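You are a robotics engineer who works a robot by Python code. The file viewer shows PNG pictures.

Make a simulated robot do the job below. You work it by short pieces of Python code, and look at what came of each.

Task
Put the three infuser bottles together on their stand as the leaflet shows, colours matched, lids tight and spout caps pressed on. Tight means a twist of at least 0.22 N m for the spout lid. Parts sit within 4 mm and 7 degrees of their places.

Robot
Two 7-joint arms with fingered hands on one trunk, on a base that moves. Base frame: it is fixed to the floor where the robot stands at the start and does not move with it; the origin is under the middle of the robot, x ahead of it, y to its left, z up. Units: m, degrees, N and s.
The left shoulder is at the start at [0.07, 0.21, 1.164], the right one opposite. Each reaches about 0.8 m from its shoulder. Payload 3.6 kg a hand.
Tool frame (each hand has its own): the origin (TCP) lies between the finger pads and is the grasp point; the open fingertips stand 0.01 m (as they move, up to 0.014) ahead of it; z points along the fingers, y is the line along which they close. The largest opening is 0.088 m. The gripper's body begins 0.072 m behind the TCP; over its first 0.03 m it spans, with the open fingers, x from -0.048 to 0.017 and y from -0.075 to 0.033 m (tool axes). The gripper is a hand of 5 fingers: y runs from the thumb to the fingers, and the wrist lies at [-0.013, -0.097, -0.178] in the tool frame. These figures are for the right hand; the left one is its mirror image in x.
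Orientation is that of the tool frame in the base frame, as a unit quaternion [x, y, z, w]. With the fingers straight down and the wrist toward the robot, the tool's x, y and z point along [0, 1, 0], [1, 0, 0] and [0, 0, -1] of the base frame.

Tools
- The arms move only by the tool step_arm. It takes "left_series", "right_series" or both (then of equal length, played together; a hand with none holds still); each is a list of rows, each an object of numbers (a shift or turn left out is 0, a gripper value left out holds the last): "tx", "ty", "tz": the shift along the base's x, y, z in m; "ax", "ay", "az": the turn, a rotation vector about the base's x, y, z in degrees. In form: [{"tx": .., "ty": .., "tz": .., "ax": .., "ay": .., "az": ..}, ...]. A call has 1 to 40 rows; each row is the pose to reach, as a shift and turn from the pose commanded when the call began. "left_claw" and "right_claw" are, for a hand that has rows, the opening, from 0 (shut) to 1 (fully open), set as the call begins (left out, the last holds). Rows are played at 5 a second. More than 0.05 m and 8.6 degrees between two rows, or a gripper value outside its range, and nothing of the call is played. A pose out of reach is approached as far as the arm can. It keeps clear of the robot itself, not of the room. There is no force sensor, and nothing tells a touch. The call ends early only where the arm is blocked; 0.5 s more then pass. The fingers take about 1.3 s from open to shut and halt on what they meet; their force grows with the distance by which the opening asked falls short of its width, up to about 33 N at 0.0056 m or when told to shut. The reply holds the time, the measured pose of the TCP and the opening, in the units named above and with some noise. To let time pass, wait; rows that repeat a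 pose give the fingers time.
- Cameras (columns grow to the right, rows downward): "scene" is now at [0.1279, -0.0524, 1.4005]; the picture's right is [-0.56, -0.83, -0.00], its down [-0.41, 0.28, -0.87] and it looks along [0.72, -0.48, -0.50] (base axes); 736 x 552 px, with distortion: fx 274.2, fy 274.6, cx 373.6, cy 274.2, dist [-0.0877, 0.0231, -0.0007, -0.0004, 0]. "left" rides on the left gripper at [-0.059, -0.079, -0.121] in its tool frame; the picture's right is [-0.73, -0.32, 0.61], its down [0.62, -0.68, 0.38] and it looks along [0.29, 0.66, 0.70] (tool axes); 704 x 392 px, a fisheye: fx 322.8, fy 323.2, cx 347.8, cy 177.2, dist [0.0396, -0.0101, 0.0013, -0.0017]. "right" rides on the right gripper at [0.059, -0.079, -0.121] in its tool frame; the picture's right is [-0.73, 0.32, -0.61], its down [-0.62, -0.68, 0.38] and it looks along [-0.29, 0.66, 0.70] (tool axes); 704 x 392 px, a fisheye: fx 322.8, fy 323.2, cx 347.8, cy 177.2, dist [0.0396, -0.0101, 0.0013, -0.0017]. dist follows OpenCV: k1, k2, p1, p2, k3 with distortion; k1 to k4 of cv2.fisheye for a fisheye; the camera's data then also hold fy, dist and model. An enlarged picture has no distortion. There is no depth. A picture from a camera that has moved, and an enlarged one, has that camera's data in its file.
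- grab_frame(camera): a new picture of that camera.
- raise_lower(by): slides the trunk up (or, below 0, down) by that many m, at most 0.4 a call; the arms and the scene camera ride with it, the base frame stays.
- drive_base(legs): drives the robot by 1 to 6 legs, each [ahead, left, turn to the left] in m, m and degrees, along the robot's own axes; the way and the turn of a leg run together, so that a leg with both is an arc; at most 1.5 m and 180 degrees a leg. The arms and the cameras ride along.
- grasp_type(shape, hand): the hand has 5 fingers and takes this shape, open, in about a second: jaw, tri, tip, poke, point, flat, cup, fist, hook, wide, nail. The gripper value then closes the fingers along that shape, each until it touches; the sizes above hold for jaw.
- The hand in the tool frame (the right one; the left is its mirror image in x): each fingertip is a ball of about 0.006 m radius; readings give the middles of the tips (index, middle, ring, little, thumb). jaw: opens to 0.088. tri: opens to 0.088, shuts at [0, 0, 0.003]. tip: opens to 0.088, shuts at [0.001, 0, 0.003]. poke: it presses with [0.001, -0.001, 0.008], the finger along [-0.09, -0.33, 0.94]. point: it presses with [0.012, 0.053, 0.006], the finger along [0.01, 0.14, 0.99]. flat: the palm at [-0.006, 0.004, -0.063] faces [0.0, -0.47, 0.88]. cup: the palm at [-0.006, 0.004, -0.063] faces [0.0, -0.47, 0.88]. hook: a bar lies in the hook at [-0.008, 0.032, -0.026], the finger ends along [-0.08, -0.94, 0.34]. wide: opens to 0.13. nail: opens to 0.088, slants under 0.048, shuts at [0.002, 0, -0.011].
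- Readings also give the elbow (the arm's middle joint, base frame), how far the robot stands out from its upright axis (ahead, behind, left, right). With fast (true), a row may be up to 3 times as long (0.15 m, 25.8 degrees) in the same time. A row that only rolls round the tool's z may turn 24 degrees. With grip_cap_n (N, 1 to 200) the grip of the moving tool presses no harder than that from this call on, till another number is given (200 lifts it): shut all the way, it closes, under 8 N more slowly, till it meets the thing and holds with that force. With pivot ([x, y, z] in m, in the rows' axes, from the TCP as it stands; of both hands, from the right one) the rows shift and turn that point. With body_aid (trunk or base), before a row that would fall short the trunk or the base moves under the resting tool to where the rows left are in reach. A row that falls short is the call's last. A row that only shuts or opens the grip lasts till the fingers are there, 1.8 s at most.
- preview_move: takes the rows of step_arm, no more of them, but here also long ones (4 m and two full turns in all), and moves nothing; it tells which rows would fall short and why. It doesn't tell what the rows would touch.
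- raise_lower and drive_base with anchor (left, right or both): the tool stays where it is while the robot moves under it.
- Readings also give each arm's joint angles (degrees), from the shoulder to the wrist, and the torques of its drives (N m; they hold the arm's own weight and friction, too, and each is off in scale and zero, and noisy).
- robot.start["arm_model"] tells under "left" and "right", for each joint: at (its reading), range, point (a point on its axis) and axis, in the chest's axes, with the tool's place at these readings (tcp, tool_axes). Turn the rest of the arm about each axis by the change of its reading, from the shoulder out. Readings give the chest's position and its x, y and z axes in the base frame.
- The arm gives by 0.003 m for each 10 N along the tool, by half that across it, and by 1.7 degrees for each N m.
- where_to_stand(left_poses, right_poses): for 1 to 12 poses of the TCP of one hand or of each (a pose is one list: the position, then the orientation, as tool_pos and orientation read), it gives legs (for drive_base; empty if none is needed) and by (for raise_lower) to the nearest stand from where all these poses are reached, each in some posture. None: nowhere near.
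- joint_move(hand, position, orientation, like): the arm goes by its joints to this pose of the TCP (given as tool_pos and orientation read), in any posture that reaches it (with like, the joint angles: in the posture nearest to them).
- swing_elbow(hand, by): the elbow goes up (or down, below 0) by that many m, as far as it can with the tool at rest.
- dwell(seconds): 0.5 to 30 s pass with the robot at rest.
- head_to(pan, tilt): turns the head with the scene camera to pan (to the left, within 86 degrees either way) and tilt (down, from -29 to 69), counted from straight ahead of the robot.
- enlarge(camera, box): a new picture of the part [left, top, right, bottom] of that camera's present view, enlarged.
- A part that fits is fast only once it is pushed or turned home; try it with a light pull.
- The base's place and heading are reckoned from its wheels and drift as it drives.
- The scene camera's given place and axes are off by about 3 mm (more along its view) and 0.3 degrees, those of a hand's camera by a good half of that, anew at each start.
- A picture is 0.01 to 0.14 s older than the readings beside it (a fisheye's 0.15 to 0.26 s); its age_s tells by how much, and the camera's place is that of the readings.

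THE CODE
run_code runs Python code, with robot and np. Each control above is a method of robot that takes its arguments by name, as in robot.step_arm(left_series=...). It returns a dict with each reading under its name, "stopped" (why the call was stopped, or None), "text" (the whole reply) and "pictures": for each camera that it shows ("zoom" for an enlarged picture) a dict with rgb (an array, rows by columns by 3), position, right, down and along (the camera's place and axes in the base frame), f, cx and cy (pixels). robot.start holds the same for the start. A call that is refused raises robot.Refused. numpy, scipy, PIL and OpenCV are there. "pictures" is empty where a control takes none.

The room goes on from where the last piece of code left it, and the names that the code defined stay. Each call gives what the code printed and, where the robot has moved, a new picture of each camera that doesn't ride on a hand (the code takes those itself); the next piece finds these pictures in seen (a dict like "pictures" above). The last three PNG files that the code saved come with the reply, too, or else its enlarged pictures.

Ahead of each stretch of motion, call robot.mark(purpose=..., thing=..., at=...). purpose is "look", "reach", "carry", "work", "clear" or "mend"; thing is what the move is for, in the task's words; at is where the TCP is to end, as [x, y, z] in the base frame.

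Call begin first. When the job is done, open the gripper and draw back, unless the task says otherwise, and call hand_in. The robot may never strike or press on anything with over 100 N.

Request:
begin()

```text
The code runs in /workdir/runs/start0.
time_s: 0.0
left_tool_pos: [0.4732, -0.0256, 1.1078]
left_orientation: [0.706, 0.708, 0.0, -0.002]
left_width: 0.0877
left_shape: jaw
left_fingertips: [[-0.005, 0.0493, 0.0015], [0.0093, 0.0497, 0.0027], [0.0231, 0.0499, 0.0001], [0.0364, 0.0482, -0.0161], [-0.0005, -0.0497, 0.0018]]
left_joint angles: [121.3, 17.6, -99.9, 108.7, 81.0, -80.8, 92.3]
left_joint torques: [14.06, 1.02, 6.11, -3.65, -0.48, -0.04, 0.0]
left_elbow: [0.3283, 0.2771, 1.3177]
right_tool_pos: [0.3732, -0.4277, 1.1672]
right_orientation: [0.707, 0.708, 0.0, -0.002]
right_width: 0.0875
right_shape: jaw
right_fingertips: [[0.0049, 0.0494, 0.0018], [-0.0088, 0.0501, 0.0024], [-0.0235, 0.0495, -0.0005], [-0.0359, 0.0474, -0.0156], [0.0004, -0.0496, 0.0012]]
right_joint angles: [47.1, 115.8, -24.3, 118.2, 107.7, -67.5, 16.8]
right_joint torques: [2.49, 7.91, 4.81, -2.05, -0.04, 0.5, -0.09]
right_elbow: [0.0013, -0.4919, 1.2675]
trunk travel left (down, up): [-0.7, 0.24]
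robot x, y, heading: [0.0011, 0.0007, -0.1]
stands out: [0.537, 0.267, 0.331, 0.564]
chest position: [0.0023, -0.0016, 1.1635]
chest axes: [[1.0, 0.0, -0.0019], [0.0, 1.0, 0.0015], [0.0019, -0.0015, 1.0]]
head pan, tilt: [-33.8, 29.8]
at 0 s; pictures: scene
```

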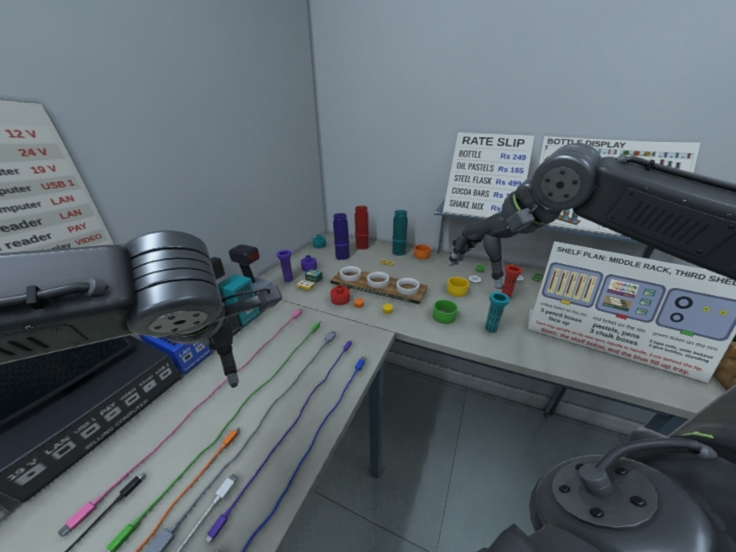

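```python
import json
from PIL import Image
print(robot.start.keys())
for k,v in robot.start.items():
    if k not in('pictures','text'): print(k, v)
p=robot.start['pictures']['scene']; print({k:v for k,v in p.items() if k!='rgb'})
r=robot.enlarge(camera='scene',box=[270,190,420,330])
print({k:v for k,v in r['pictures']['zoom'].items() if k!='rgb'}, r['pictures']['zoom']['rgb'].shape)
r=robot.enlarge(camera='scene',box=[400,210,560,350])
r=robot.enlarge(camera='scene',box=[530,120,710,255])
```

```text
dict_keys(['stopped', 'text', 'time_s', 'left_tool_pos', 'left_orientation', 'left_width', 'left_shape', 'left_fingertips', 'left_joint angles', 'left_joint torques', 'left_elbow', 'right_tool_pos', 'right_orientation', 'right_width', 'right_shape', 'right_fingertips', 'right_joint angles', 'right_joint torques', 'right_elbow', 'trunk travel left (down, up)', 'robot x, y, heading', 'stands out', 'chest position', 'chest axes', 'head pan, tilt', 'pictures', 'arm_model'])
stopped None
time_s 0.0
left_tool_pos [0.4732, -0.0256, 1.1078]
left_orientation [0.706, 0.708, 0.0, -0.002]
left_width 0.0877
left_shape jaw
left_fingertips [[-0.005, 0.0493, 0.0015], [0.0093, 0.0497, 0.0027], [0.0231, 0.0499, 0.0001], [0.0364, 0.0482, -0.0161], [-0.0005, -0.0497, 0.0018]]
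left_joint angles [121.3, 17.6, -99.9, 108.7, 81.0, -80.8, 92.3]
left_joint torques [14.06, 1.02, 6.11, -3.65, -0.48, -0.04, 0.0]
left_elbow [0.3283, 0.2771, 1.3177]
right_tool_pos [0.3732, -0.4277, 1.1672]
right_orientation [0.707, 0.708, 0.0, -0.002]
right_width 0.0875
right_shape jaw
right_fingertips [[0.0049, 0.0494, 0.0018], [-0.0088, 0.0501, 0.0024], [-0.0235, 0.0495, -0.0005], [-0.0359, 0.0474, -0.0156], [0.0004, -0.0496, 0.0012]]
right_joint angles [47.1, 115.8, -24.3, 118.2, 107.7, -67.5, 16.8]
right_joint torques [2.49, 7.91, 4.81, -2.05, -0.04, 0.5, -0.09]
right_elbow [0.0013, -0.4919, 1.2675]
trunk travel left (down, up) [-0.7, 0.24]
robot x, y, heading [0.0011, 0.0007, -0.1]
stands out [0.537, 0.267, 0.331, 0.564]
chest position [0.0023, -0.0016, 1.1635]
chest axes [[1.0, 0.0, -0.0019], [0.0, 1.0, 0.0015], [0.0019, -0.0015, 1.0]]
head pan, tilt [-33.8, 29.8]
arm_model {'left': {'at': [121.33, 17.63, -99.87, 108.69, 81.01, -80.84, 92.32], 'range': [[-66.0, 170.0], [-23.0, 147.0], [-147.0, 147.0], [2.0, 144.0], [-164.0, 164.0], [-81.0, 81.0], [-172.0, 172.0]], 'point': [[0.0678, 0.1441, 0.0001], [0.0678, 0.212, 0.0], [0.1427, 0.24, 0.0457], [0.3273, 0.2778, 0.1526], [0.359, 0.1855, 0.1525], [0.3719, -0.0099, 0.123], [0.4052, -0.01, 0.0792]], 'axis': [[0.0, -1.0, 0.0015], [-0.5215, 0.0013, 0.8533], [-0.8132, -0.3035, -0.4966], [0.4695, 0.1621, -0.8679], [-0.0652, 0.9867, 0.149], [-0.7963, 0.0385, -0.6036], [-0.6041, 0.0011, 0.7969]], 'slides': [False, False, False, False, False, False, False], 'tcp': [0.4693, -0.0228, -0.0545], 'tool_axes': [[-0.0009, 1.0, -0.0021], [1.0, 0.0009, 0.0028], [0.0028, -0.0021, -1.0]]}, 'right': {'at': [47.13, 115.81, -24.26, 118.2, 107.73, -67.48, 16.79], 'range': [[-66.0, 170.0], [-23.0, 147.0], [-147.0, 147.0], [2.0, 144.0], [-164.0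, 164.0], [-81.0, 81.0], [-172.0, 172.0]], 'point': [[0.0678, -0.1406, 0.0005], [0.0678, -0.2086, 0.0006], [0.0384, -0.2914, 0.0279], [-0.0043, -0.4898, 0.1039], [0.087, -0.4903, 0.1385], [0.2723, -0.4372, 0.1838], [0.3055, -0.4373, 0.1399]], 'axis': [[0.0, -1.0, 0.0015], [-0.679, -0.0011, -0.7341], [-0.3196, -0.8998, 0.2969], [-0.3237, 0.3982, 0.8583], [0.9359, 0.2682, 0.2285], [0.2312, -0.9568, 0.1762], [0.604, -0.0008, -0.797]], 'slides': [False, False, False, False, False, False, False], 'tcp': [0.3697, -0.4248, 0.0062], 'tool_axes': [[-0.001, 1.0, -0.0018], [1.0, 0.0011, 0.0028], [0.0028, -0.0018, -1.0]]}}
{'position': array([ 0.1279, -0.0524,  1.4005]), 'right': array([-5.556e-01, -8.314e-01, -2.000e-04]), 'down': array([-0.4145,  0.2772, -0.8668]), 'along': array([ 0.7208, -0.4815, -0.4986]), 'f': 274.2, 'cx': 373.6, 'cy': 274.2, 'fy': 274.6, 'dist': array([-0.0877,  0.0231, -0.0007, -0.0004,  0.    ]), 'model': 'radial', 'age_s': 0.033}
{'position': array([ 0.1279, -0.0524,  1.4005]), 'right': array([-5.556e-01, -8.314e-01, -2.000e-04]), 'down': array([-0.4145,  0.2772, -0.8668]), 'along': array([ 0.7208, -0.4815, -0.4986]), 'f': 1060.4, 'cx': 481.3, 'cy': 331.3, 'age_s': 0.033} (550, 736, 3)
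at 0 s; pictures: 002_zoom.png, 003_zoom.png, 004_zoom.png
```

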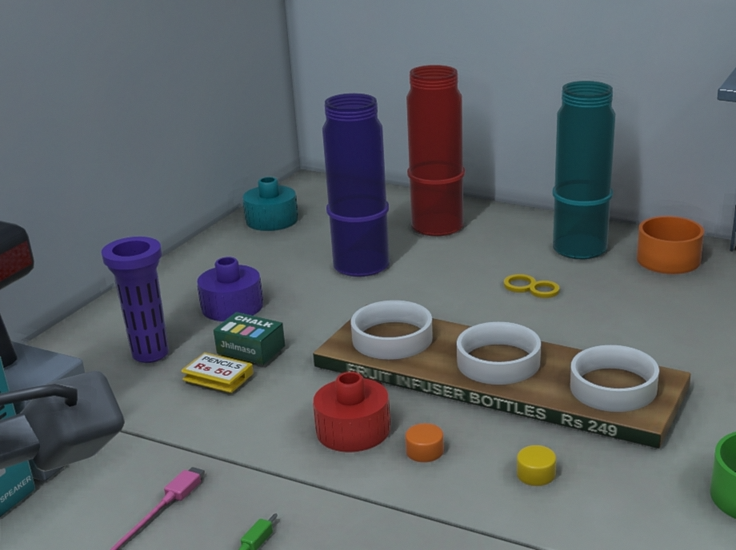

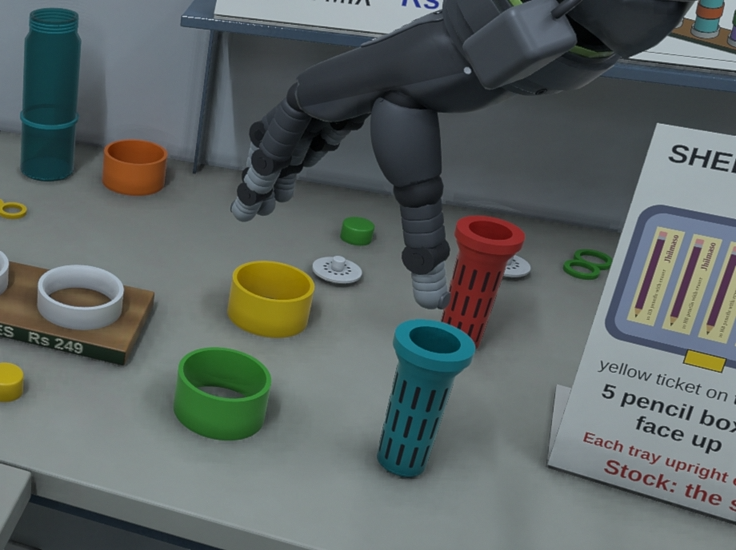

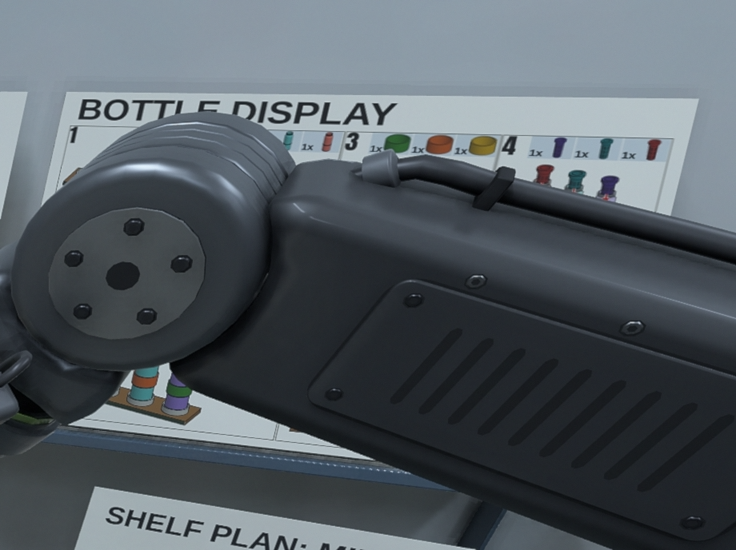

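```python
for c in ('left','right'):
    r=robot.grab_frame(camera=c)
    p=r['pictures'][c]; print({k:v for k,v in p.items() if k!='rgb'})
    Image.fromarray(p['rgb']).resize((1408,784),Image.LANCZOS).save(c+'.png')
```

```text
{'position': array([ 0.3945, -0.084 ,  1.2282]), 'right': array([-0.3237, -0.7266, -0.6061]), 'down': array([-0.6826,  0.6228, -0.3822]), 'along': array([ 0.6552,  0.29  , -0.6976]), 'f': 322.8, 'cx': 347.8, 'cy': 177.2, 'fy': 323.2, 'dist': array([ 0.0396, -0.0101,  0.0013, -0.0017]), 'model': 'fisheye', 'age_s': 0.213}
{'position': array([ 0.2948, -0.3704,  1.2899]), 'right': array([ 0.3244, -0.7258,  0.6067]), 'down': array([-0.6812, -0.6242, -0.3826]), 'along': array([ 0.6563, -0.2892, -0.6969]), 'f': 322.8, 'cx': 347.8, 'cy': 177.2, 'fy': 323.2, 'dist': array([ 0.0396, -0.0101,  0.0013, -0.0017]), 'model': 'fisheye', 'age_s': 0.199}
at 0 s; pictures: left.png, right.png
```

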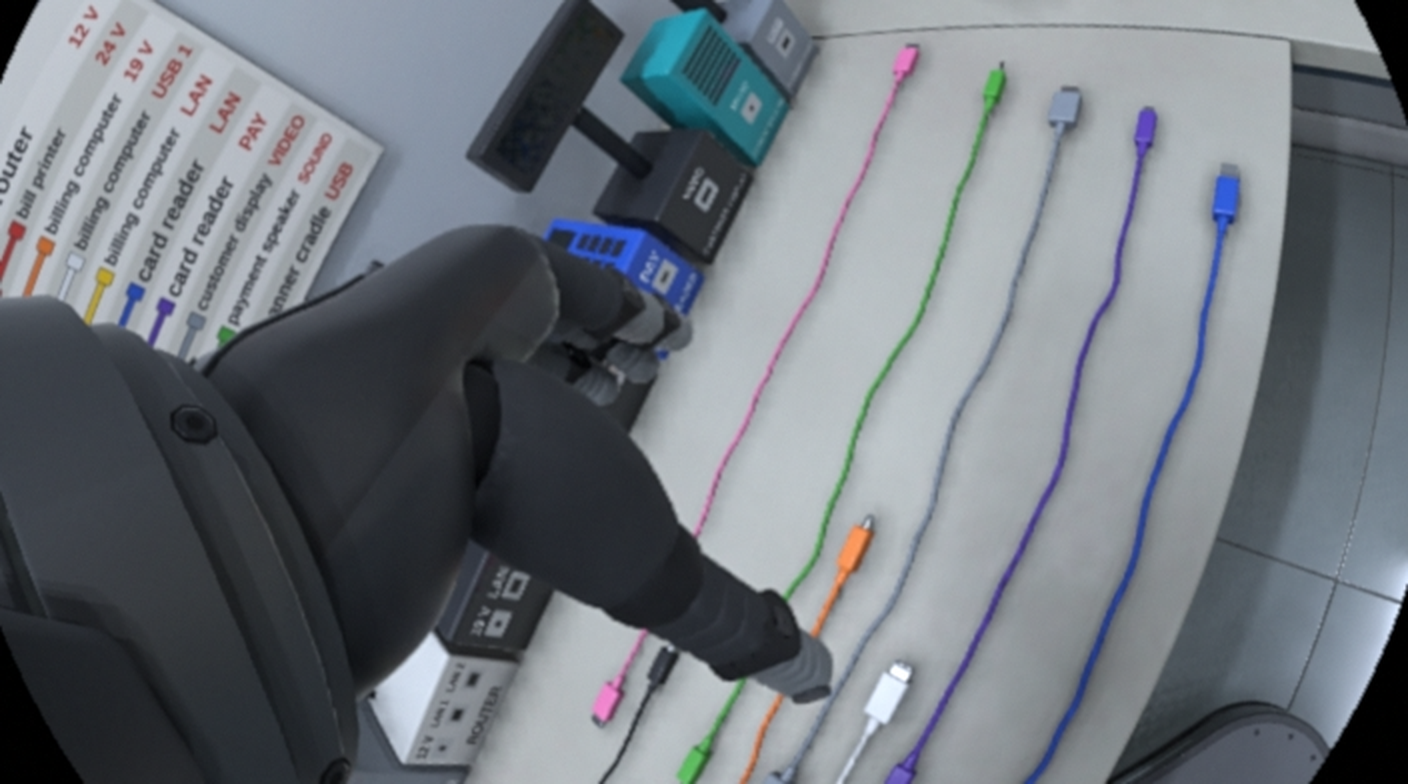

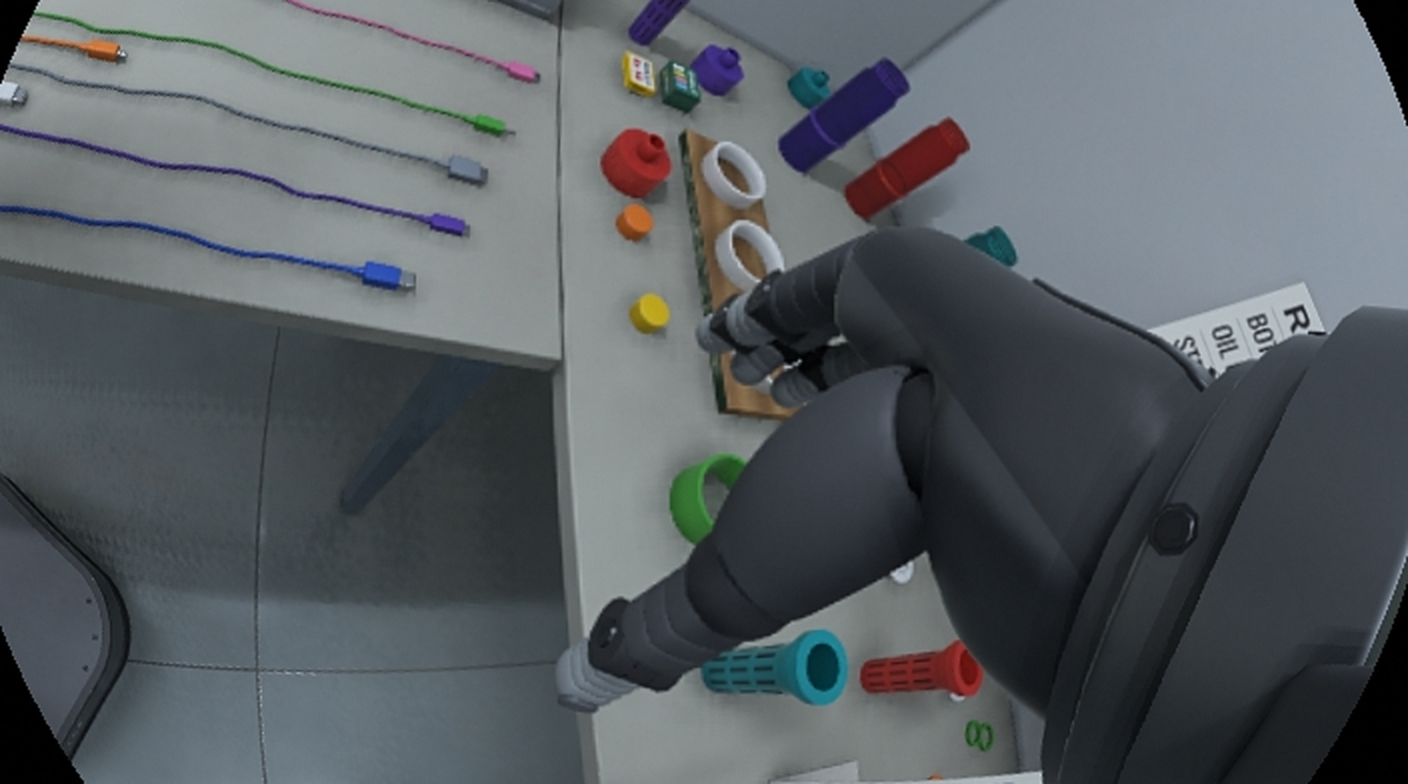

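```python
import cv2
from scipy.spatial.transform import Rotation as Rot
from scipy.optimize import least_squares
np.set_printoptions(precision=4,suppress=True,linewidth=160)
def Kof(p): return np.array([[p['f'],0,p['cx']],[0,p.get('fy',p['f']),p['cy']],[0,0,1.]])
def Rof(p):
    R=np.array([p['right'],p['down'],p['along']]).T
    u,s,vt=np.linalg.svd(R); return u@vt
def ray(p,uv):
    uv=np.array(uv,float).reshape(-1,1,2); m=p.get('model')
    if m=='fisheye': n=cv2.fisheye.undistortPoints(uv,Kof(p),np.array(p['dist'],float))
    elif m=='radial': n=cv2.undistortPointsIter(uv,Kof(p),np.array(p['dist'],float),None,None,(3,50,1e-9))
    else: n=cv2.undistortPoints(uv,Kof(p),None)
    n=n.reshape(-1,2); d=np.c_[n,np.ones(len(n))]@Rof(p).T
    d/=np.linalg.norm(d,axis=1)[:,None]
    return d[0] if len(d)==1 else d
def proj(p,X):
    X=np.array(X,float).reshape(-1,3); c=(X-np.array(p['position']))@Rof(p); m=p.get('model')
    if m=='fisheye':
        r=np.hypot(c[:,0],c[:,1]); th=np.arctan2(r,c[:,2]); k=p['dist']
        td=th*(1+k[0]*th**2+k[1]*th**4+k[2]*th**6+k[3]*th**8)
        n=c[:,:2]*(td/np.maximum(r,1e-12))[:,None]
        uv=n*[p['f'],p['fy']]+[p['cx'],p['cy']]
    else:
        uv=cv2.projectPoints(c,np.zeros(3),np.zeros(3),Kof(p),np.array(p['dist'],float) if m=='radial' else None)[0].reshape(-1,2)
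    return uv[0] if len(uv)==1 else uv
def onz(p,uv,z):
    d=ray(p,uv); o=np.array(p['position'])
    if d.ndim==1: return o+d*(z-o[2])/d[2]
    return o+d*((z-o[2])/d[:,2])[:,None]
def tri(*obs):
    A=np.zeros((3,3));b=np.zeros(3);L=[]
    for p,uv in obs:
        d=ray(p,uv);o=np.array(p['position']);M=np.eye(3)-np.outer(d,d);A+=M;b+=M@o;L.append((M,o))
    X=np.linalg.solve(A,b); return X,[round(float(np.linalg.norm(M@(X-o))),4) for M,o in L]
S0=robot.start['pictures']['scene']
R0=robot.grab_frame(camera='right')['pictures']['right']
L0=robot.grab_frame(camera='left')['pictures']['left']
Z1=robot.enlarge(camera='scene',box=[270,190,420,330])['pictures']['zoom']
Z2=robot.enlarge(camera='scene',box=[400,210,560,350])['pictures']['zoom']
h=lambda u,v:((u+.5)/2-.5,(v+.5)/2-.5)
print('yellow cap',tri((Z1,(537,457)),(R0,h(652,313))))
print('orange cap',tri((Z1,(425,434)),(R0,h(636,221))))
print('red lid spout',tri((Z1,(350,379)),(R0,h(657,143))))
print('ring L',tri((Z1,(391,316)),(R0,h(738,174))))
print('teal basket',tri((Z2,(435,338)),(R0,h(823,667))))
print('corner',tri((S0,(395,332)),(R0,h(559,360))))
print('purple bottle',tri((Z1,(351,100)),(R0,h(895,75))))
print('red bottle',tri((Z1,(434,70)),(R0,h(958,134))))
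```

```text
yellow cap (array([ 0.6959, -0.4879,  0.8684]), [0.0003, 0.0003])
orange cap (array([ 0.774 , -0.426 ,  0.8702]), [0.0002, 0.0002])
red lid spout (array([ 0.8416, -0.3907,  0.9055]), [0.0022, 0.0022])
ring L (array([ 0.9378, -0.4868,  0.8896]), [0.0019, 0.0019])
teal basket (array([ 0.4485, -0.6926,  0.9694]), [0.0004, 0.0004])
corner (array([ 0.599 , -0.4426,  0.8553]), [0.0001, 0.0001])
purple bottle (array([ 1.1277, -0.5525,  1.0499]), [0.0013, 0.0013])
red bottle (array([ 1.1729, -0.6847,  1.0507]), [0.0016, 0.0016])
at 0 s; pictures: 009_zoom.png, 010_zoom.png
```

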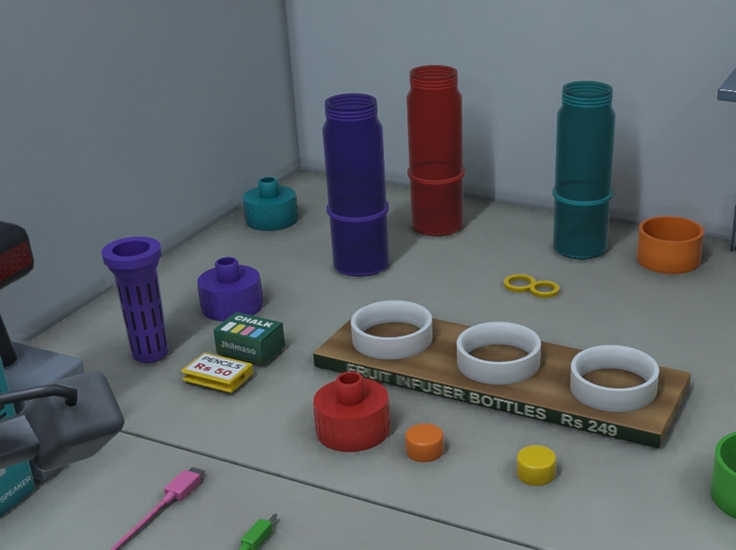

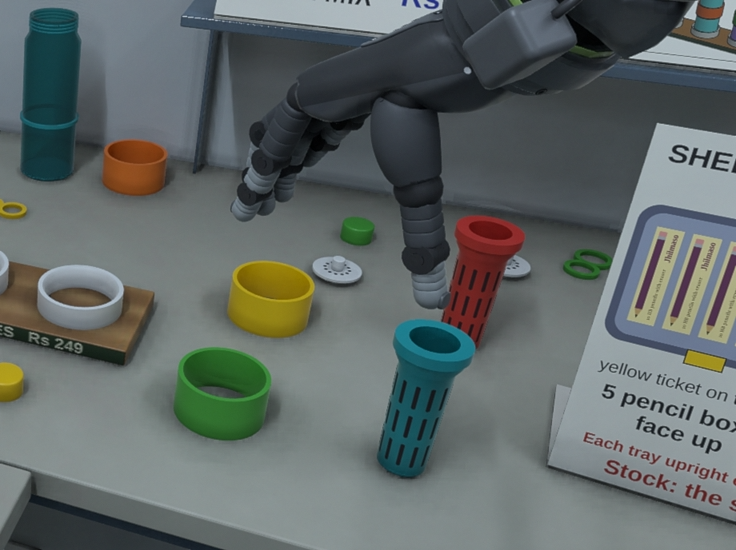

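```python
from PIL import ImageDraw
def topview(p,z,xr,yr,res=0.002,grid=0.1):
    # image: up=+x, left=+y
    xs=np.arange(xr[1],xr[0],-res); ys=np.arange(yr[1],yr[0],-res)
    X,Y=np.meshgrid(xs,ys,indexing='ij'); P=np.c_[X.ravel(),Y.ravel(),np.full(X.size,z)]
    c=(P-np.array(p['position']))@Rof(p)
    uv=proj(p,P).astype(np.float32); bad=(c[:,2]<0.3*np.linalg.norm(c,axis=1)); uv[bad]=-10
    im=cv2.remap(p['rgb'],uv[:,0].reshape(X.shape),uv[:,1].reshape(X.shape),cv2.INTER_CUBIC)
    I=Image.fromarray(im);d=ImageDraw.Draw(I)
    if grid:
      for x in np.arange(np.ceil(xr[0]/grid)*grid,xr[1],grid):
        r=(xr[1]-x)/res; d.line([(0,r),(I.width,r)],fill=(255,255,0),width=1); d.text((2,r),'%.2f'%x,fill=(255,0,0))
      for y in np.arange(np.ceil(yr[0]/grid)*grid,yr[1],grid):
        r=(yr[1]-y)/res; d.line([(r,0),(r,I.height)],fill=(255,255,0),width=1); d.text((r,2),'%.2f'%y,fill=(255,0,0))
    return I
topview(S0,0.855,(-0.3,1.5),(-1.4,0.5)).save('top.png')
topview(R0,0.855,(-0.3,1.5),(-1.4,0.5)).save('top2.png')
```

```text
at 0 s; pictures: top.png, top2.png
```

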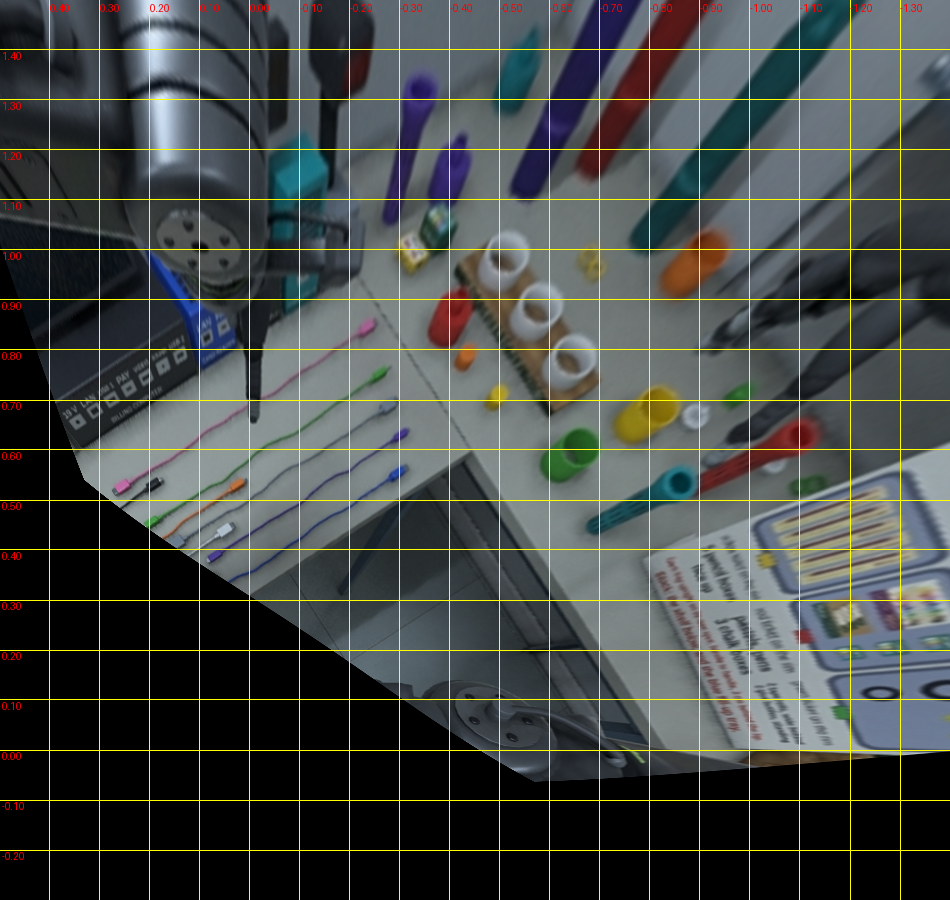

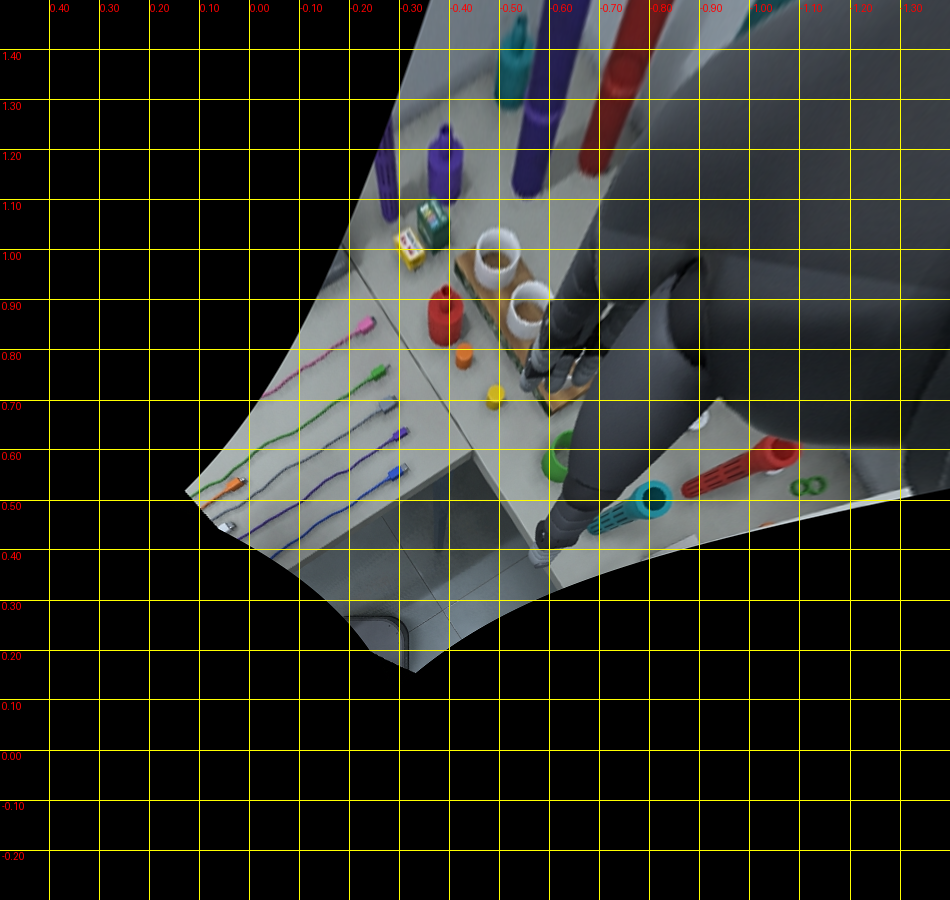

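```python
import time
print('leg foot',onz(S0,(376,476),0), onz(R0,h(348,510),0))
print('edge',onz(S0,(395,334),0.855),onz(S0,(690,412),0.855),onz(S0,(272,530),0.855),onz(S0,(335,424),0.855))
def Rtool(yaw,pitch=0,roll=0):
    # fingers down with tool y along heading yaw; pitch>0 tips the fingers forward (toward +y of tool)
    R0_=np.array([[0,1,0],[1,0,0],[0,0,-1.]]).T
    return (Rot.from_euler('z',yaw,degrees=True)*Rot.from_euler('y',-pitch,degrees=True)*Rot.from_matrix(R0_)*Rot.from_euler('z',roll,degrees=True))
print(Rtool(0).as_quat(), Rtool(0,30).as_matrix())
for name,P in [('teal lid',[1.31,-0.52,0.88]),('red bottle',[1.17,-0.68,1.03]),('stand L',[0.94,-0.49,1.1]),('purple basket',[1.07,-0.28,0.96])]:
  for hand in ('left','right'):
    for yaw,pitch in((0,0),(0,30),(-20,50)):
        try:
            r=robot.where_to_stand(**{hand+'_poses':[P+list(Rtool(yaw,pitch).as_quat())]})
            print(name,hand,yaw,pitch,r['text'][:300].replace('\n',' | '))
        except Exception as e: print(name,hand,e)
```

```text
leg foot [ 0.6041 -0.3838  0.    ] [ 0.6029 -0.3917  0.    ]
edge [ 0.5926 -0.4376  0.855 ] [ 0.0114 -0.8231  0.855 ] [ 0.3374 -0.0012  0.855 ] [ 0.4427 -0.1663  0.855 ]
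[0.7071 0.7071 0.     0.    ] [[ 0.     0.866  0.5  ]
 [ 1.     0.     0.   ]
 [ 0.     0.5   -0.866]]
teal lid left 0 0 legs: None | by: None
teal lid left 0 30 legs: None | by: None
teal lid left -20 50 legs: None | by: None
teal lid right 0 0 legs: None | by: None
teal lid right 0 30 legs: None | by: None
teal lid right -20 50 legs: None | by: None
red bottle left 0 0 legs: [[0.375, -0.6, 0.0], [0.0, 0.0, -60.0]] | by: 0.0
red bottle left 0 30 legs: [[0.375, -0.6, 0.0], [0.0, 0.0, -60.0]] | by: 0.0
red bottle left -20 50 legs: [[0.3, -0.6, 0.0], [0.0, 0.0, -60.0]] | by: 0.0
red bottle right 0 0 legs: None | by: None
red bottle right 0 30 legs: [[0.3, -0.45, 0.0], [0.0, 0.0, 30.0]] | by: 0.0
red bottle right -20 50 legs: [[0.3, -0.45, 0.0], [0.0, 0.0, 30.0]] | by: -0.1
stand L left 0 0 legs: [[0.3, -0.375, 0.0], [0.0, 0.0, -30.0]] | by: 0.0
stand L left 0 30 legs: [[0.3, -0.45, 0.0]] | by: 0.0
stand L left -20 50 legs: [[0.3, -0.375, 0.0]] | by: 0.0
stand L right 0 0 legs: [[0.375, -0.15, 0.0]] | by: 0.0
stand L right 0 30 legs: [[0.3, -0.075, 0.0]] | by: 0.0
stand L right -20 50 legs: [[0.225, -0.075, 0.0]] | by: 0.0
purple basket left 0 0 legs: [[0.3, -0.3, 0.0], [0.0, 0.0, -60.0]] | by: 0.0
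purple basket left 0 30 legs: [[0.3, -0.225, 0.0], [0.0, 0.0, -30.0]] | by: 0.0
purple basket left -20 50 legs: [[0.3, -0.3, 0.0], [0.0, 0.0, -15.0]] | by: -0.1
purple basket right 0 0 legs: [[0.375, -0.15, 0.0], [0.0, 0.0, 15.0]] | by: 0.0
purple basket right 0 30 legs: [[0.375, -0.15, 0.0]] | by: 0.0
purple basket right -20 50 legs: [[0.375, -0.15, 0.0]] | by: 0.0
at 0 s; pictures: scene
```

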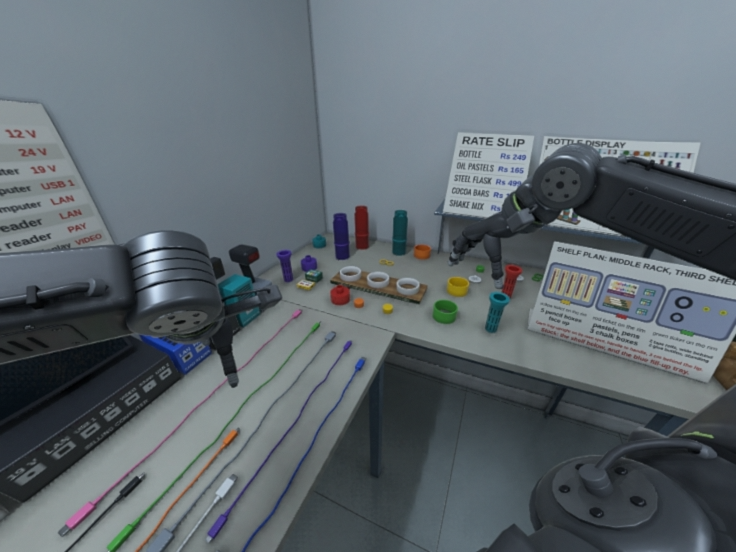

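```python
AM=robot.start['arm_model']
def _rot(ax,ang):
    x,y,z=ax;c=np.cos(ang);s=np.sin(ang);C=1-c
    return np.array([[c+x*x*C,x*y*C-z*s,x*z*C+y*s],[y*x*C+z*s,c+y*y*C,y*z*C-x*s],[z*x*C-y*s,z*y*C+x*s,c+z*z*C]])
MOD={}
for hnd in('left','right'):
    m=AM[hnd]; ax=np.array(m['axis']); ax/=np.linalg.norm(ax,axis=1)[:,None]
    T=np.array(m['tool_axes']).T; u,s,vt=np.linalg.svd(T)
    MOD[hnd]=dict(at=np.array(m['at']),rng=np.array(m['range']),pt=np.array(m['point']),ax=ax,tcp=np.array(m['tcp']),R=u@vt)
def fk(hand,q,full=False):
    m=MOD[hand]; dq=np.radians(np.array(q)-m['at']); R=np.eye(3); t=np.zeros(3); P=[];A=[]
    for i in range(7):
        P.append(R@m['pt'][i]+t);A.append(R@m['ax'][i])
        Ri=_rot(m['ax'][i],dq[i]); ti=m['pt'][i]-Ri@m['pt'][i]
        t=R@ti+t; R=R@Ri
    p=R@m['tcp']+t; Rt=R@m['R']
    return (p,Rt,np.array(P),np.array(A)) if full else (p,Rt)
for hnd in ('left','right'):
    p,Rt,P,A=fk(hnd,np.zeros(7),True); print(hnd,p,'\n',Rt,'\n',P,'\n',A)
for hand in ('left','right'):
  for yaw in (-40,-20,-5,10,30):
    for pitch in (20,35,50,65,80):
        r=robot.where_to_stand(**{hand+'_poses':[[1.31,-0.52,0.89]+list(Rtool(yaw,pitch).as_quat())]})
        if r['legs'] is not None: print(hand,yaw,pitch,r['legs'],r['by'])
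print(r.keys())
```

```text
left [ 0.0396  0.1982 -0.7983] 
 [[ 0.      0.7997 -0.6004]
 [ 1.     -0.0009 -0.0012]
 [-0.0015 -0.6004 -0.7997]] 
 [[ 0.0678  0.1441  0.0001]
 [ 0.0678  0.212  -0.    ]
 [ 0.0679  0.2119 -0.0921]
 [ 0.0975  0.2115 -0.3067]
 [ 0.0685  0.2114 -0.3999]
 [ 0.0689  0.211  -0.598 ]
 [ 0.069   0.211  -0.653 ]] 
 [[ 0.     -1.      0.0015]
 [ 1.      0.      0.0018]
 [-0.0018  0.0016  1.    ]
 [-0.     -1.      0.0016]
 [-0.0018  0.0016  1.    ]
 [-0.     -1.      0.0016]
 [-0.0018  0.0015  1.    ]]
right [ 0.0397 -0.1971 -0.7978] 
 [[ 0.0002  0.7997 -0.6004]
 [ 1.     -0.001  -0.001 ]
 [-0.0014 -0.6004 -0.7997]] 
 [[ 0.0678 -0.1406  0.0005]
 [ 0.0678 -0.2086  0.0006]
 [ 0.068  -0.2087 -0.0914]
 [ 0.0975 -0.2091 -0.3061]
 [ 0.0686 -0.2092 -0.3994]
 [ 0.069  -0.2094 -0.5974]
 [ 0.069  -0.2096 -0.6524]] 
 [[ 0.     -1.      0.0015]
 [-1.     -0.     -0.0018]
 [ 0.0018 -0.0014 -1.    ]
 [-0.0002 -1.      0.0014]
 [ 0.0018 -0.0014 -1.    ]
 [-0.0002 -1.      0.0014]
 [ 0.0017 -0.0014 -1.    ]]
left 10 35 [[0.375, -0.6, 0.0], [0.0, 0.0, -60.0]] 0.0
dict_keys(['stopped', 'text', 'legs', 'by', 'pictures'])
at 0 s; pictures: scene
```

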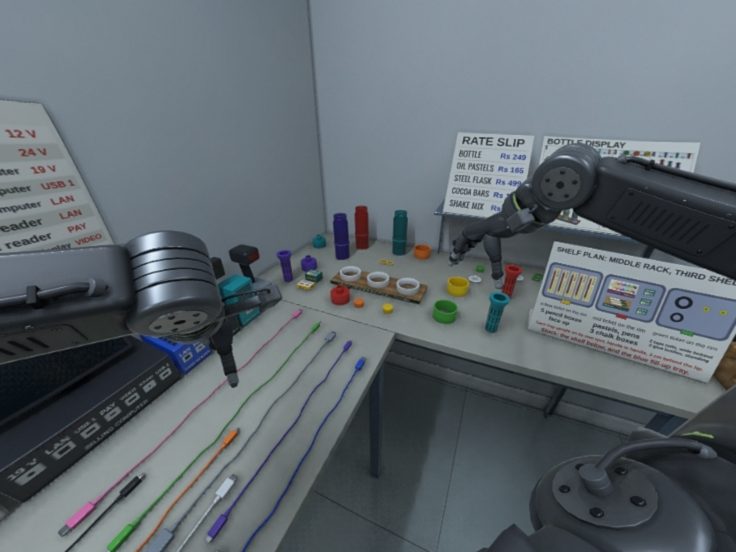

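```python
C0=np.array([0.598,-0.4426]); TH=np.radians(33.3)
U=np.array([np.cos(TH),np.sin(TH)]); V=np.array([np.sin(TH),-np.cos(TH)])
def ab(P):
    P=np.array(P); d=P[...,:2]-C0
    return np.stack([d@U,d@V]+([P[...,2]] if P.shape[-1]==3 else []),-1)
def xy(a,b,z=None):
    p=C0+a*U+b*V
    return p if z is None else np.array([p[0],p[1],z])
ZT=0.855
for n,p,uv in [('room corner',Z1,(300,170)),('back wall',Z1,(520,207)),('left wall',Z1,(60,315)),('shelf leg',Z2,(198,170)),('board BL',Z2,(549,464)),('board foot back',Z2,(557,388)),('board BR',S0,(708,381)),('edge',S0,(690,412)),
  ('teal lid',Z1,(271,217)),('purple lid',Z1,(231,305)),('purple basket',Z1,(149,352)),('purple b',Z1,(361,262)),('red b',Z1,(437,226)),('teal b',Z1,(580,247)),('orange sl',Z1,(668,257)),('yellow tether',Z1,(531,288)),('red lid',Z1,(352,428)),
  ('yellow sl',Z2,(269,313)),('green sl',Z2,(220,412)),('teal bas',Z2,(402,462)),('red bas',Z2,(461,338)),('disc',Z2,(337,272)),('disc2',Z2,(508,269)),('green cap',Z2,(357,236)),('green teth',Z2,(587,265)),('chalk',Z1,(250,350)),('pencils',Z1,(217,378))]:
    P=onz(p,uv,ZT); print(n,P,ab(P))
for uv in [(391,316),(499,338),(614,361)]: print(ab(onz(Z1,uv,0.889)))
def onb(p,uv,b):
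    d=ray(p,uv);o=np.array(p['position']); t=(b-ab(o)[1])/(d[:2]@V); return o+t*d
for b in (0.45,0.5,0.55): print('shelf corner',ab(onb(Z2,(184,18),b)), 'rate slip top',ab(onb(S0,(458,132),b+0.08)),'leaflet',ab(onb(S0,(545,136),b+0.08)),ab(onb(S0,(700,142),b+0.08)))
for b in (0.2,0.25,0.3): print('board top',ab(onb(S0,(553,242),b)))
print('rate slip corner',[ab(x) if i==0 else x for i,x in enumerate(tri((S0,(458,132)),(R0,h(1306,284))))])
print('robot',ab([0,0]),'leg',ab([0.603,-0.388]))
print('base corner',[onz(R0,h(*uv),0.2) for uv in [(128,640),(100,570),(0,478),(70,755)]],[onz(L0,h(*uv),0.2) for uv in [(1115,780),(1250,705),(1325,745)]])
```

```text
room corner [ 1.4351 -0.6199  0.855 ] [0.6023 0.6078 0.855 ]
back wall [ 1.1571 -0.8003  0.855 ] [0.2709 0.606  0.855 ]
left wall [ 1.1936 -0.2272  0.855 ] [0.6161 0.1469 0.855 ]
shelf leg [ 0.9144 -0.9429  0.855 ] [-0.0103  0.5919  0.855 ]
board BL [ 0.3803 -0.7823  0.855 ] [-0.3685  0.1644  0.855 ]
board foot back [ 0.4299 -0.8822  0.855 ] [-0.3818  0.2751  0.855 ]
board BR [ 0.0043 -0.9769  0.855 ] [-0.7896  0.1206  0.855 ]
edge [ 0.0114 -0.8231  0.855 ] [-0.6992 -0.004   0.855 ]
teal lid [ 1.3069 -0.5189  0.855 ] [0.5506 0.453  0.855 ]
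purple lid [ 1.1138 -0.3864  0.855 ] [0.4619 0.2362 0.855 ]
purple basket [ 1.0663 -0.2805  0.855 ] [0.4804 0.1216 0.855 ]
purple b [ 1.1288 -0.5527  0.855 ] [0.3832 0.3834 0.855 ]
red b [ 1.1661 -0.6796  0.855 ] [0.3447 0.51   0.855 ]
teal b [ 1.019  -0.7898  0.855 ] [0.1613 0.5214 0.855 ]
orange sl [ 0.94   -0.8587  0.855 ] [0.0574 0.5356 0.855 ]
yellow tether [ 0.9659 -0.6786  0.855 ] [0.1779 0.3993 0.855 ]
red lid [ 0.8368 -0.3875  0.855 ] [0.2299 0.0851 0.855 ]
yellow sl [ 0.648  -0.7672  0.855 ] [-0.1365  0.2988  0.855 ]
green sl [ 0.5682 -0.6166  0.855 ] [-0.1204  0.1291  0.855 ]
teal bas [ 0.4455 -0.689   0.855 ] [-0.2627  0.1222  0.855 ]
red bas [ 0.5206 -0.8822  0.855 ] [-0.306   0.3249  0.855 ]
disc [ 0.6614 -0.8845  0.855 ] [-0.1896  0.4041  0.855 ]
disc2 [ 0.5675 -1.0357  0.855 ] [-0.3511  0.4789  0.855 ]
green cap [ 0.6987 -0.9652  0.855 ] [-0.2027  0.4921  0.855 ]
green teth [ 0.5266 -1.1113  0.855 ] [-0.4268  0.5197  0.855 ]
chalk [ 1.0139 -0.3658  0.855 ] [0.3898 0.1642 0.855 ]
pencils [ 0.9826 -0.3187  0.855 ] [0.3895 0.1076 0.855 ]
[0.2625 0.2277 0.889 ]
[0.1475 0.2293 0.889 ]
[0.0339 0.2316 0.889 ]
shelf corner [0.003  0.45   1.0843] rate slip top [-0.0361  0.53    1.3659] leaflet [-0.3209  0.53    1.3664] [-0.7244  0.53    1.3681]
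shelf corner [0.0118 0.5    1.0691] rate slip top [-0.0297  0.58    1.3644] leaflet [-0.3273  0.58    1.3649] [-0.7489  0.58    1.3667]
shelf corner [0.0206 0.55   1.0538] rate slip top [-0.0233  0.63    1.3628] leaflet [-0.3336  0.63    1.3634] [-0.7734  0.63    1.3652]
board top [-0.3638  0.2     1.1247]
board top [-0.3756  0.25    1.1071]
board top [-0.3874  0.3     1.0895]
rate slip corner [array([-0.0357,  0.556 ,  1.3672]), [0.0037, 0.0037]]
robot [-0.2568 -0.6982] leg [ 0.0342 -0.0429]
base corner [array([ 0.1738, -0.2203,  0.2   ]), array([ 0.2292, -0.1269,  0.2   ]), array([0.2204, 0.0902, 0.2   ]), array([-0.0324, -0.2324,  0.2   ])] [array([0.2347, 0.0499, 0.2   ]), array([ 0.2159, -0.1626,  0.2   ]), array([ 0.0948, -0.2251,  0.2   ])]
at 0 s; pictures: none, as the robot has not moved
```

```python
from scipy.spatial.transform import Slerp
ST=dict(robot.start)
CMD={}
def upd(r):
    for k,v in r.items():
        if k not in('pictures','text'): ST[k]=v
    return r
def meas(hand): return np.array(ST[hand+'_tool_pos']),Rot.from_quat(ST[hand+'_orientation'])
def sync(hands=('left','right')):
    for hd in hands: CMD[hd]=meas(hd)
sync()
def dense(start,wps,blend=0.0,N=60):
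    # polyline through wps (pos,Rot), corners rounded by a moving average
    pts=[start]+list(wps); P=[];Q=[]
    for (p0,r0),(p1,r1) in zip(pts[:-1],pts[1:]):
        L=max(np.linalg.norm(np.array(p1)-p0),np.degrees((r1*r0.inv()).magnitude())/180)
        n=max(1,int(np.ceil(L/0.002))); t=np.arange(n)/n
        P+=list(np.array(p0)+np.outer(t,np.array(p1)-p0)); Q+=list(Slerp([0,1],Rot.concatenate([r0,r1]))(t).as_quat())
    P.append(np.array(pts[-1][0],float));Q.append(pts[-1][1].as_quat())
    P=np.array(P);Q=np.array(Q)
    for i in range(1,len(Q)):
        if Q[i]@Q[i-1]<0: Q[i]*=-1
    k=int(blend/0.002)
    if k>0 and len(P)>3:
        P2=P.copy();Q2=Q.copy()
        for i in range(len(P)):
            w=min(k,i,len(P)-1-i); P2[i]=P[i-w:i+w+1].mean(0);Q2[i]=Q[i-w:i+w+1].mean(0)
        P,Q=P2,Q2/np.linalg.norm(Q2,axis=1)[:,None]
    return P,Rot.from_quat(Q)
def timed(P,R,step=0.04,astep=7.5,n=None,ease=True):
    ds=np.maximum(np.linalg.norm(np.diff(P,axis=0),axis=1)/step,np.degrees((R[1:]*R[:-1].inv()).magnitude())/astep)+1e-9
    s=np.r_[0,np.cumsum(ds)]; tot=s[-1]
    def prof(n):
        w=np.ones(n)
        if ease and n>=4: w[0]=0.55;w[-1]=0.35;w[-2]=0.75
        elif ease and n>=2: w[-1]=0.6
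        return w
    if n is None:
        n=1
        while prof(n).sum()<tot-1e-6: n+=1
    w=prof(n); u=np.minimum(np.cumsum(w)/w.sum()*tot,tot)
    Pp=np.c_[[np.interp(u,s,P[:,i]) for i in range(3)]].T; Rr=Slerp(s,R)(u)
    return [(Pp[i],Rr[i]) for i in range(n)]
def torows(start,poses):
    out=[]
    for p,r in poses:
        d=np.array(p)-start[0]; a=np.degrees((r*start[1].inv()).as_rotvec())
        out.append(dict(tx=float(d[0]),ty=float(d[1]),tz=float(d[2]),ax=float(a[0]),ay=float(a[1]),az=float(a[2])))
    return out
def plan(left=None,right=None,step=0.04,astep=7.5,blend=0.04,ease=True):
    D={hd:dense(CMD[hd],w,blend) for hd,w in(('left',left),('right',right)) if w is not None}
    n=max(len(timed(*d,step,astep,ease=ease)) for d in D.values())
    return {hd:timed(*d,step,astep,n,ease) for hd,d in D.items()}
def brief(r=None):
    s='t %.1f stopped=%s'%(ST['time_s'],ST.get('stopped'))
    for hd in('left','right'):
        p,R=meas(hd); e=p-CMD[hd][0]; a=np.degrees((R*CMD[hd][1].inv()).as_rotvec())
        s+='\n %s p %s err(mm) %s aerr %s w %.4f q %s elb %s'%(hd,p,np.round(e*1000,1),np.round(a,1),ST[hd+'_width'],np.round(ST[hd+'_joint angles']).astype(int).tolist(),np.round(ST[hd+'_elbow'],2))
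    print(s)
def play(pl,lc=None,rc=None,quiet=False,**kw):
    n=len(next(iter(pl.values()))); r=None
    for i in range(0,n,40):
        a={hd+'_series':torows(CMD[hd],ps[i:i+40]) for hd,ps in pl.items()}
        if lc is not None: a['left_claw']=float(lc)
        if rc is not None: a['right_claw']=float(rc)
        r=upd(robot.step_arm(**a,**kw))
        for hd,ps in pl.items(): CMD[hd]=ps[i:i+40][-1]
        if r['stopped']:
            print('STOPPED',r['stopped']); brief(); return r
    if not quiet: brief()
    return r
def prev(pl):
    a={hd+'_series':torows(CMD[hd],ps[:40]) for hd,ps in pl.items()}
    r=robot.preview_move(**a); print(r['text']); return r
pl=plan(left=[(np.array([0.42,0.27,1.15]),Rtool(0,25))],right=[(np.array([0.42,-0.17,1.09]),Rtool(15,25))])
r=prev(pl); print(r.keys(),len(pl['left']))
```

```text
left hand would fall short: row 7, 8, 9 (row 7: joint 4 at its end (1 is at the shoulder); short by 0.027 m and 2.0 degrees; the last pose is in reach with the trunk moved by -0.05 m; with body_aid the robot looks for a place from which the rows are in reach)
right hand would fall short: row 6, 7, 8, 9 (row 6: joint 4 at its end (1 is at the shoulder); short by 0.028 m and 3.0 degrees; the last pose is in reach with the trunk moved by -0.1 m; with body_aid the robot looks for a place from which the rows are in reach)
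left fingertips at the last pose, as now bent (base frame): [[0.464, 0.266, 1.169], [0.466, 0.28, 1.169], [0.464, 0.294, 1.172], [0.456, 0.307, 1.185], [0.374, 0.271, 1.128]]
right fingertips at the last pose, as now bent (base frame): [[0.462, -0.153, 1.11], [0.467, -0.166, 1.11], [0.469, -0.18, 1.113], [0.464, -0.195, 1.126], [0.376, -0.181, 1.069]]
dict_keys(['stopped', 'text', 'left hand would fall short', 'right hand would fall short', 'left fingertips at the last pose, as now bent (base frame)', 'right fingertips at the last pose, as now bent (base frame)', 'pictures']) 9
at 0 s; pictures: scene
```

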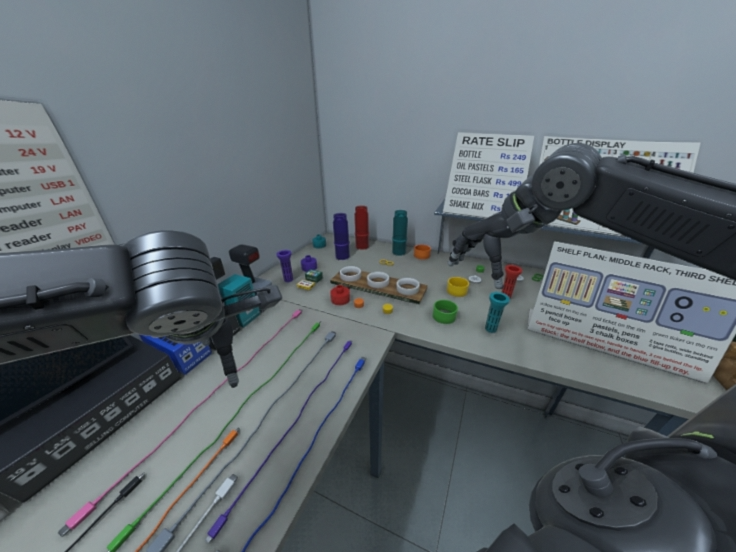

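```python
e0=np.array([0.0297,0,-0.3067]); f0=np.array([-0.0286,0,-0.2913])
SH={'left':np.array([0.0678,0.212,0.0]),'right':np.array([0.0678,-0.2086,0.0006])}
WT={'left':np.array([0.013,-0.097,-0.178]),'right':np.array([-0.013,-0.097,-0.178])}
RT0=np.array([[0,0.7986,-0.6018],[1,0,0],[0,-0.6018,-0.7986]])
RNG=np.array(AM['left']['range'])
_q4=np.linspace(11.3,175,800); _d4=np.array([np.linalg.norm(e0+_rot((0,-1,0),np.radians(q))@f0) for q in _q4])
PSI=np.radians(np.arange(0,360,3.))
def ik_all(hand,p,R):
    # p,R in chest axes; returns rows: q(7), margin, elbow(3)
    s=1 if hand=='left' else -1
    R=R.as_matrix() if isinstance(R,Rot) else R
    W=p+R@WT[hand]; w=W-SH[hand]; d=np.linalg.norm(w)
    if d>_d4[0]: return np.zeros((0,11)),d
    q4=np.interp(-d,-_d4,_q4); R4=_rot((0,-1,0),np.radians(q4)); w0=e0+R4@f0
    a=w0/np.linalg.norm(w0); b=w/d; c=np.cross(a,b); Ra=_rot(c/np.linalg.norm(c),np.arctan2(np.linalg.norm(c),a@b))
    Rs=Rot.from_rotvec(np.outer(PSI,b)).as_matrix()@Ra
    E=Rs@e0+SH[hand]
    e=np.degrees(Rot.from_matrix(Rs).as_euler('YXZ'))
    Rw=np.swapaxes(Rs@R4,1,2)@(R@RT0.T)
    g=np.degrees(Rot.from_matrix(Rw).as_euler('ZYZ'))
    wrap=lambda x:(x+180)%360-180
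    out=[]
    for e_ in (e,np.c_[wrap(e[:,0]+180),wrap(180-e[:,1]),wrap(e[:,2]+180)]):
        for g_ in (g,np.c_[wrap(g[:,0]+180),-g[:,1],wrap(g[:,2]+180)]):
            q=np.c_[-e_[:,0],s*e_[:,1],s*e_[:,2],np.full(len(e),q4),s*g_[:,0],-g_[:,1],s*g_[:,2]]
            m=np.minimum(q-RNG[:,0],RNG[:,1]-q).min(1)
            out.append(np.c_[q,m,E][m>0])
    return np.vstack(out),d
import warnings; warnings.filterwarnings('ignore')
def chest_now():
    return np.array(ST['chest position']),np.array(ST['chest axes']).T
def chest_at(a,b,hdg,z=1.1635):
    # hdg: degrees to the left of facing the bottle table
    return xy(a,b,z),Rot.from_euler('z',np.degrees(TH)-90+hdg,degrees=True).as_matrix()
def ik(hand,p,R,ch=None):
    cp,cR=ch or chest_now()
    sol,d=ik_all(hand,cR.T@(np.array(p)-cp),cR.T@R.as_matrix())
    sol[:,8:]=sol[:,8:]@cR.T+cp
    return sol,d
def ikshow(hand,p,R,ch=None,tag=''):
    sol,d=ik(hand,p,R,ch)
    if not len(sol): print(tag,hand,'none d=%.3f'%d); return
    b=sol[sol[:,7].argmax()]; print(tag,hand,'d=%.3f n=%d best q'%(d,len(sol)),np.round(b[:7]).astype(int),'m %.0f'%b[7],'elbow',np.round(b[8:],2),'elbow z range %.2f..%.2f'%(sol[:,10].min(),sol[:,10].max()))
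for hd in('left','right'):
    sol,d=ik(hd,*meas(hd)); i=np.abs(sol[:,:7]-ST[hd+'_joint angles']).sum(1).argmin(); print(sol[i],ST[hd+'_joint angles'],ST[hd+'_elbow'])
for P,yaw,pitch in [([0.42,-0.10,1.06],30,10),([0.42,-0.10,1.06],45,20),([0.40,-0.05,1.10],50,20),([0.45,-0.15,1.08],20,10),([0.40,-0.10,1.10],40,0)]: ikshow('right',P,Rtool(yaw,pitch),tag=str((P,yaw,pitch)))
for P,yaw,pitch in [([0.42,0.45,1.15],30,20),([0.40,0.50,1.15],40,30),([0.48,0.35,1.15],20,20)]: ikshow('left',P,Rtool(yaw,pitch),tag=str((P,yaw,pitch)))
```

```text
[ 122.7231   17.1849 -101.3     108.0072   82.1738  -79.5329   92.0343    1.4671    0.3273    0.273     1.3214] [121.3, 17.6, -99.9, 108.7, 81.0, -80.8, 92.3] [0.3283, 0.2771, 1.3177]
[ 47.0472 115.6724 -24.3384 117.7137 107.8577 -67.596   16.3375  13.404   -0.0004  -0.4921   1.2662] [47.1, 115.8, -24.3, 118.2, 107.7, -67.5, 16.8] [0.0013, -0.4919, 1.2675]
([0.42, -0.1, 1.06], 30, 10) right d=0.255 n=70 best q [ 151   43 -143  141   58  -34   83] m 3 elbow [ 0.21 -0.41  1.36] elbow z range 1.12..1.40
([0.42, -0.1, 1.06], 45, 20) right d=0.254 n=77 best q [ 143   58 -142  141   49  -24   65] m 3 elbow [ 0.19 -0.46  1.29] elbow z range 1.00..1.40
([0.4, -0.05, 1.1], 50, 20) right d=0.255 n=83 best q [ 155   43 -143  141   47  -16   83] m 3 elbow [ 0.19 -0.41  1.37] elbow z range 1.05..1.40
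([0.45, -0.15, 1.08], 20, 10) right d=0.276 n=66 best q [ 149   54 -139  137   68  -44   71] m 7 elbow [ 0.19 -0.45  1.32] elbow z range 1.14..1.40
([0.4, -0.1, 1.1], 40, 0) right d=0.290 n=70 best q [ 153   46 -135  133  102  -39   39] m 11 elbow [ 0.19 -0.42  1.36] elbow z range 1.18..1.41
([0.42, 0.45, 1.15], 30, 20) left d=0.300 n=64 best q [ 48 111 -30 131  63 -67  68] m 13 elbow [0.02 0.5  1.25] elbow z range 1.19..1.46
([0.4, 0.5, 1.15], 40, 30) left d=0.282 n=98 best q [ 159   -9  124  135  -34  -37 -135] m 9 elbow [0.2  0.18 1.44] elbow z range 1.16..1.46
([0.48, 0.35, 1.15], 20, 20) left d=0.306 n=50 best q [ -2 111  19 130  61 -67  77] m 14 elbow [0.1  0.49 1.28] elbow z range 1.22..1.45
at 0 s; pictures: none, as the robot has not moved
```

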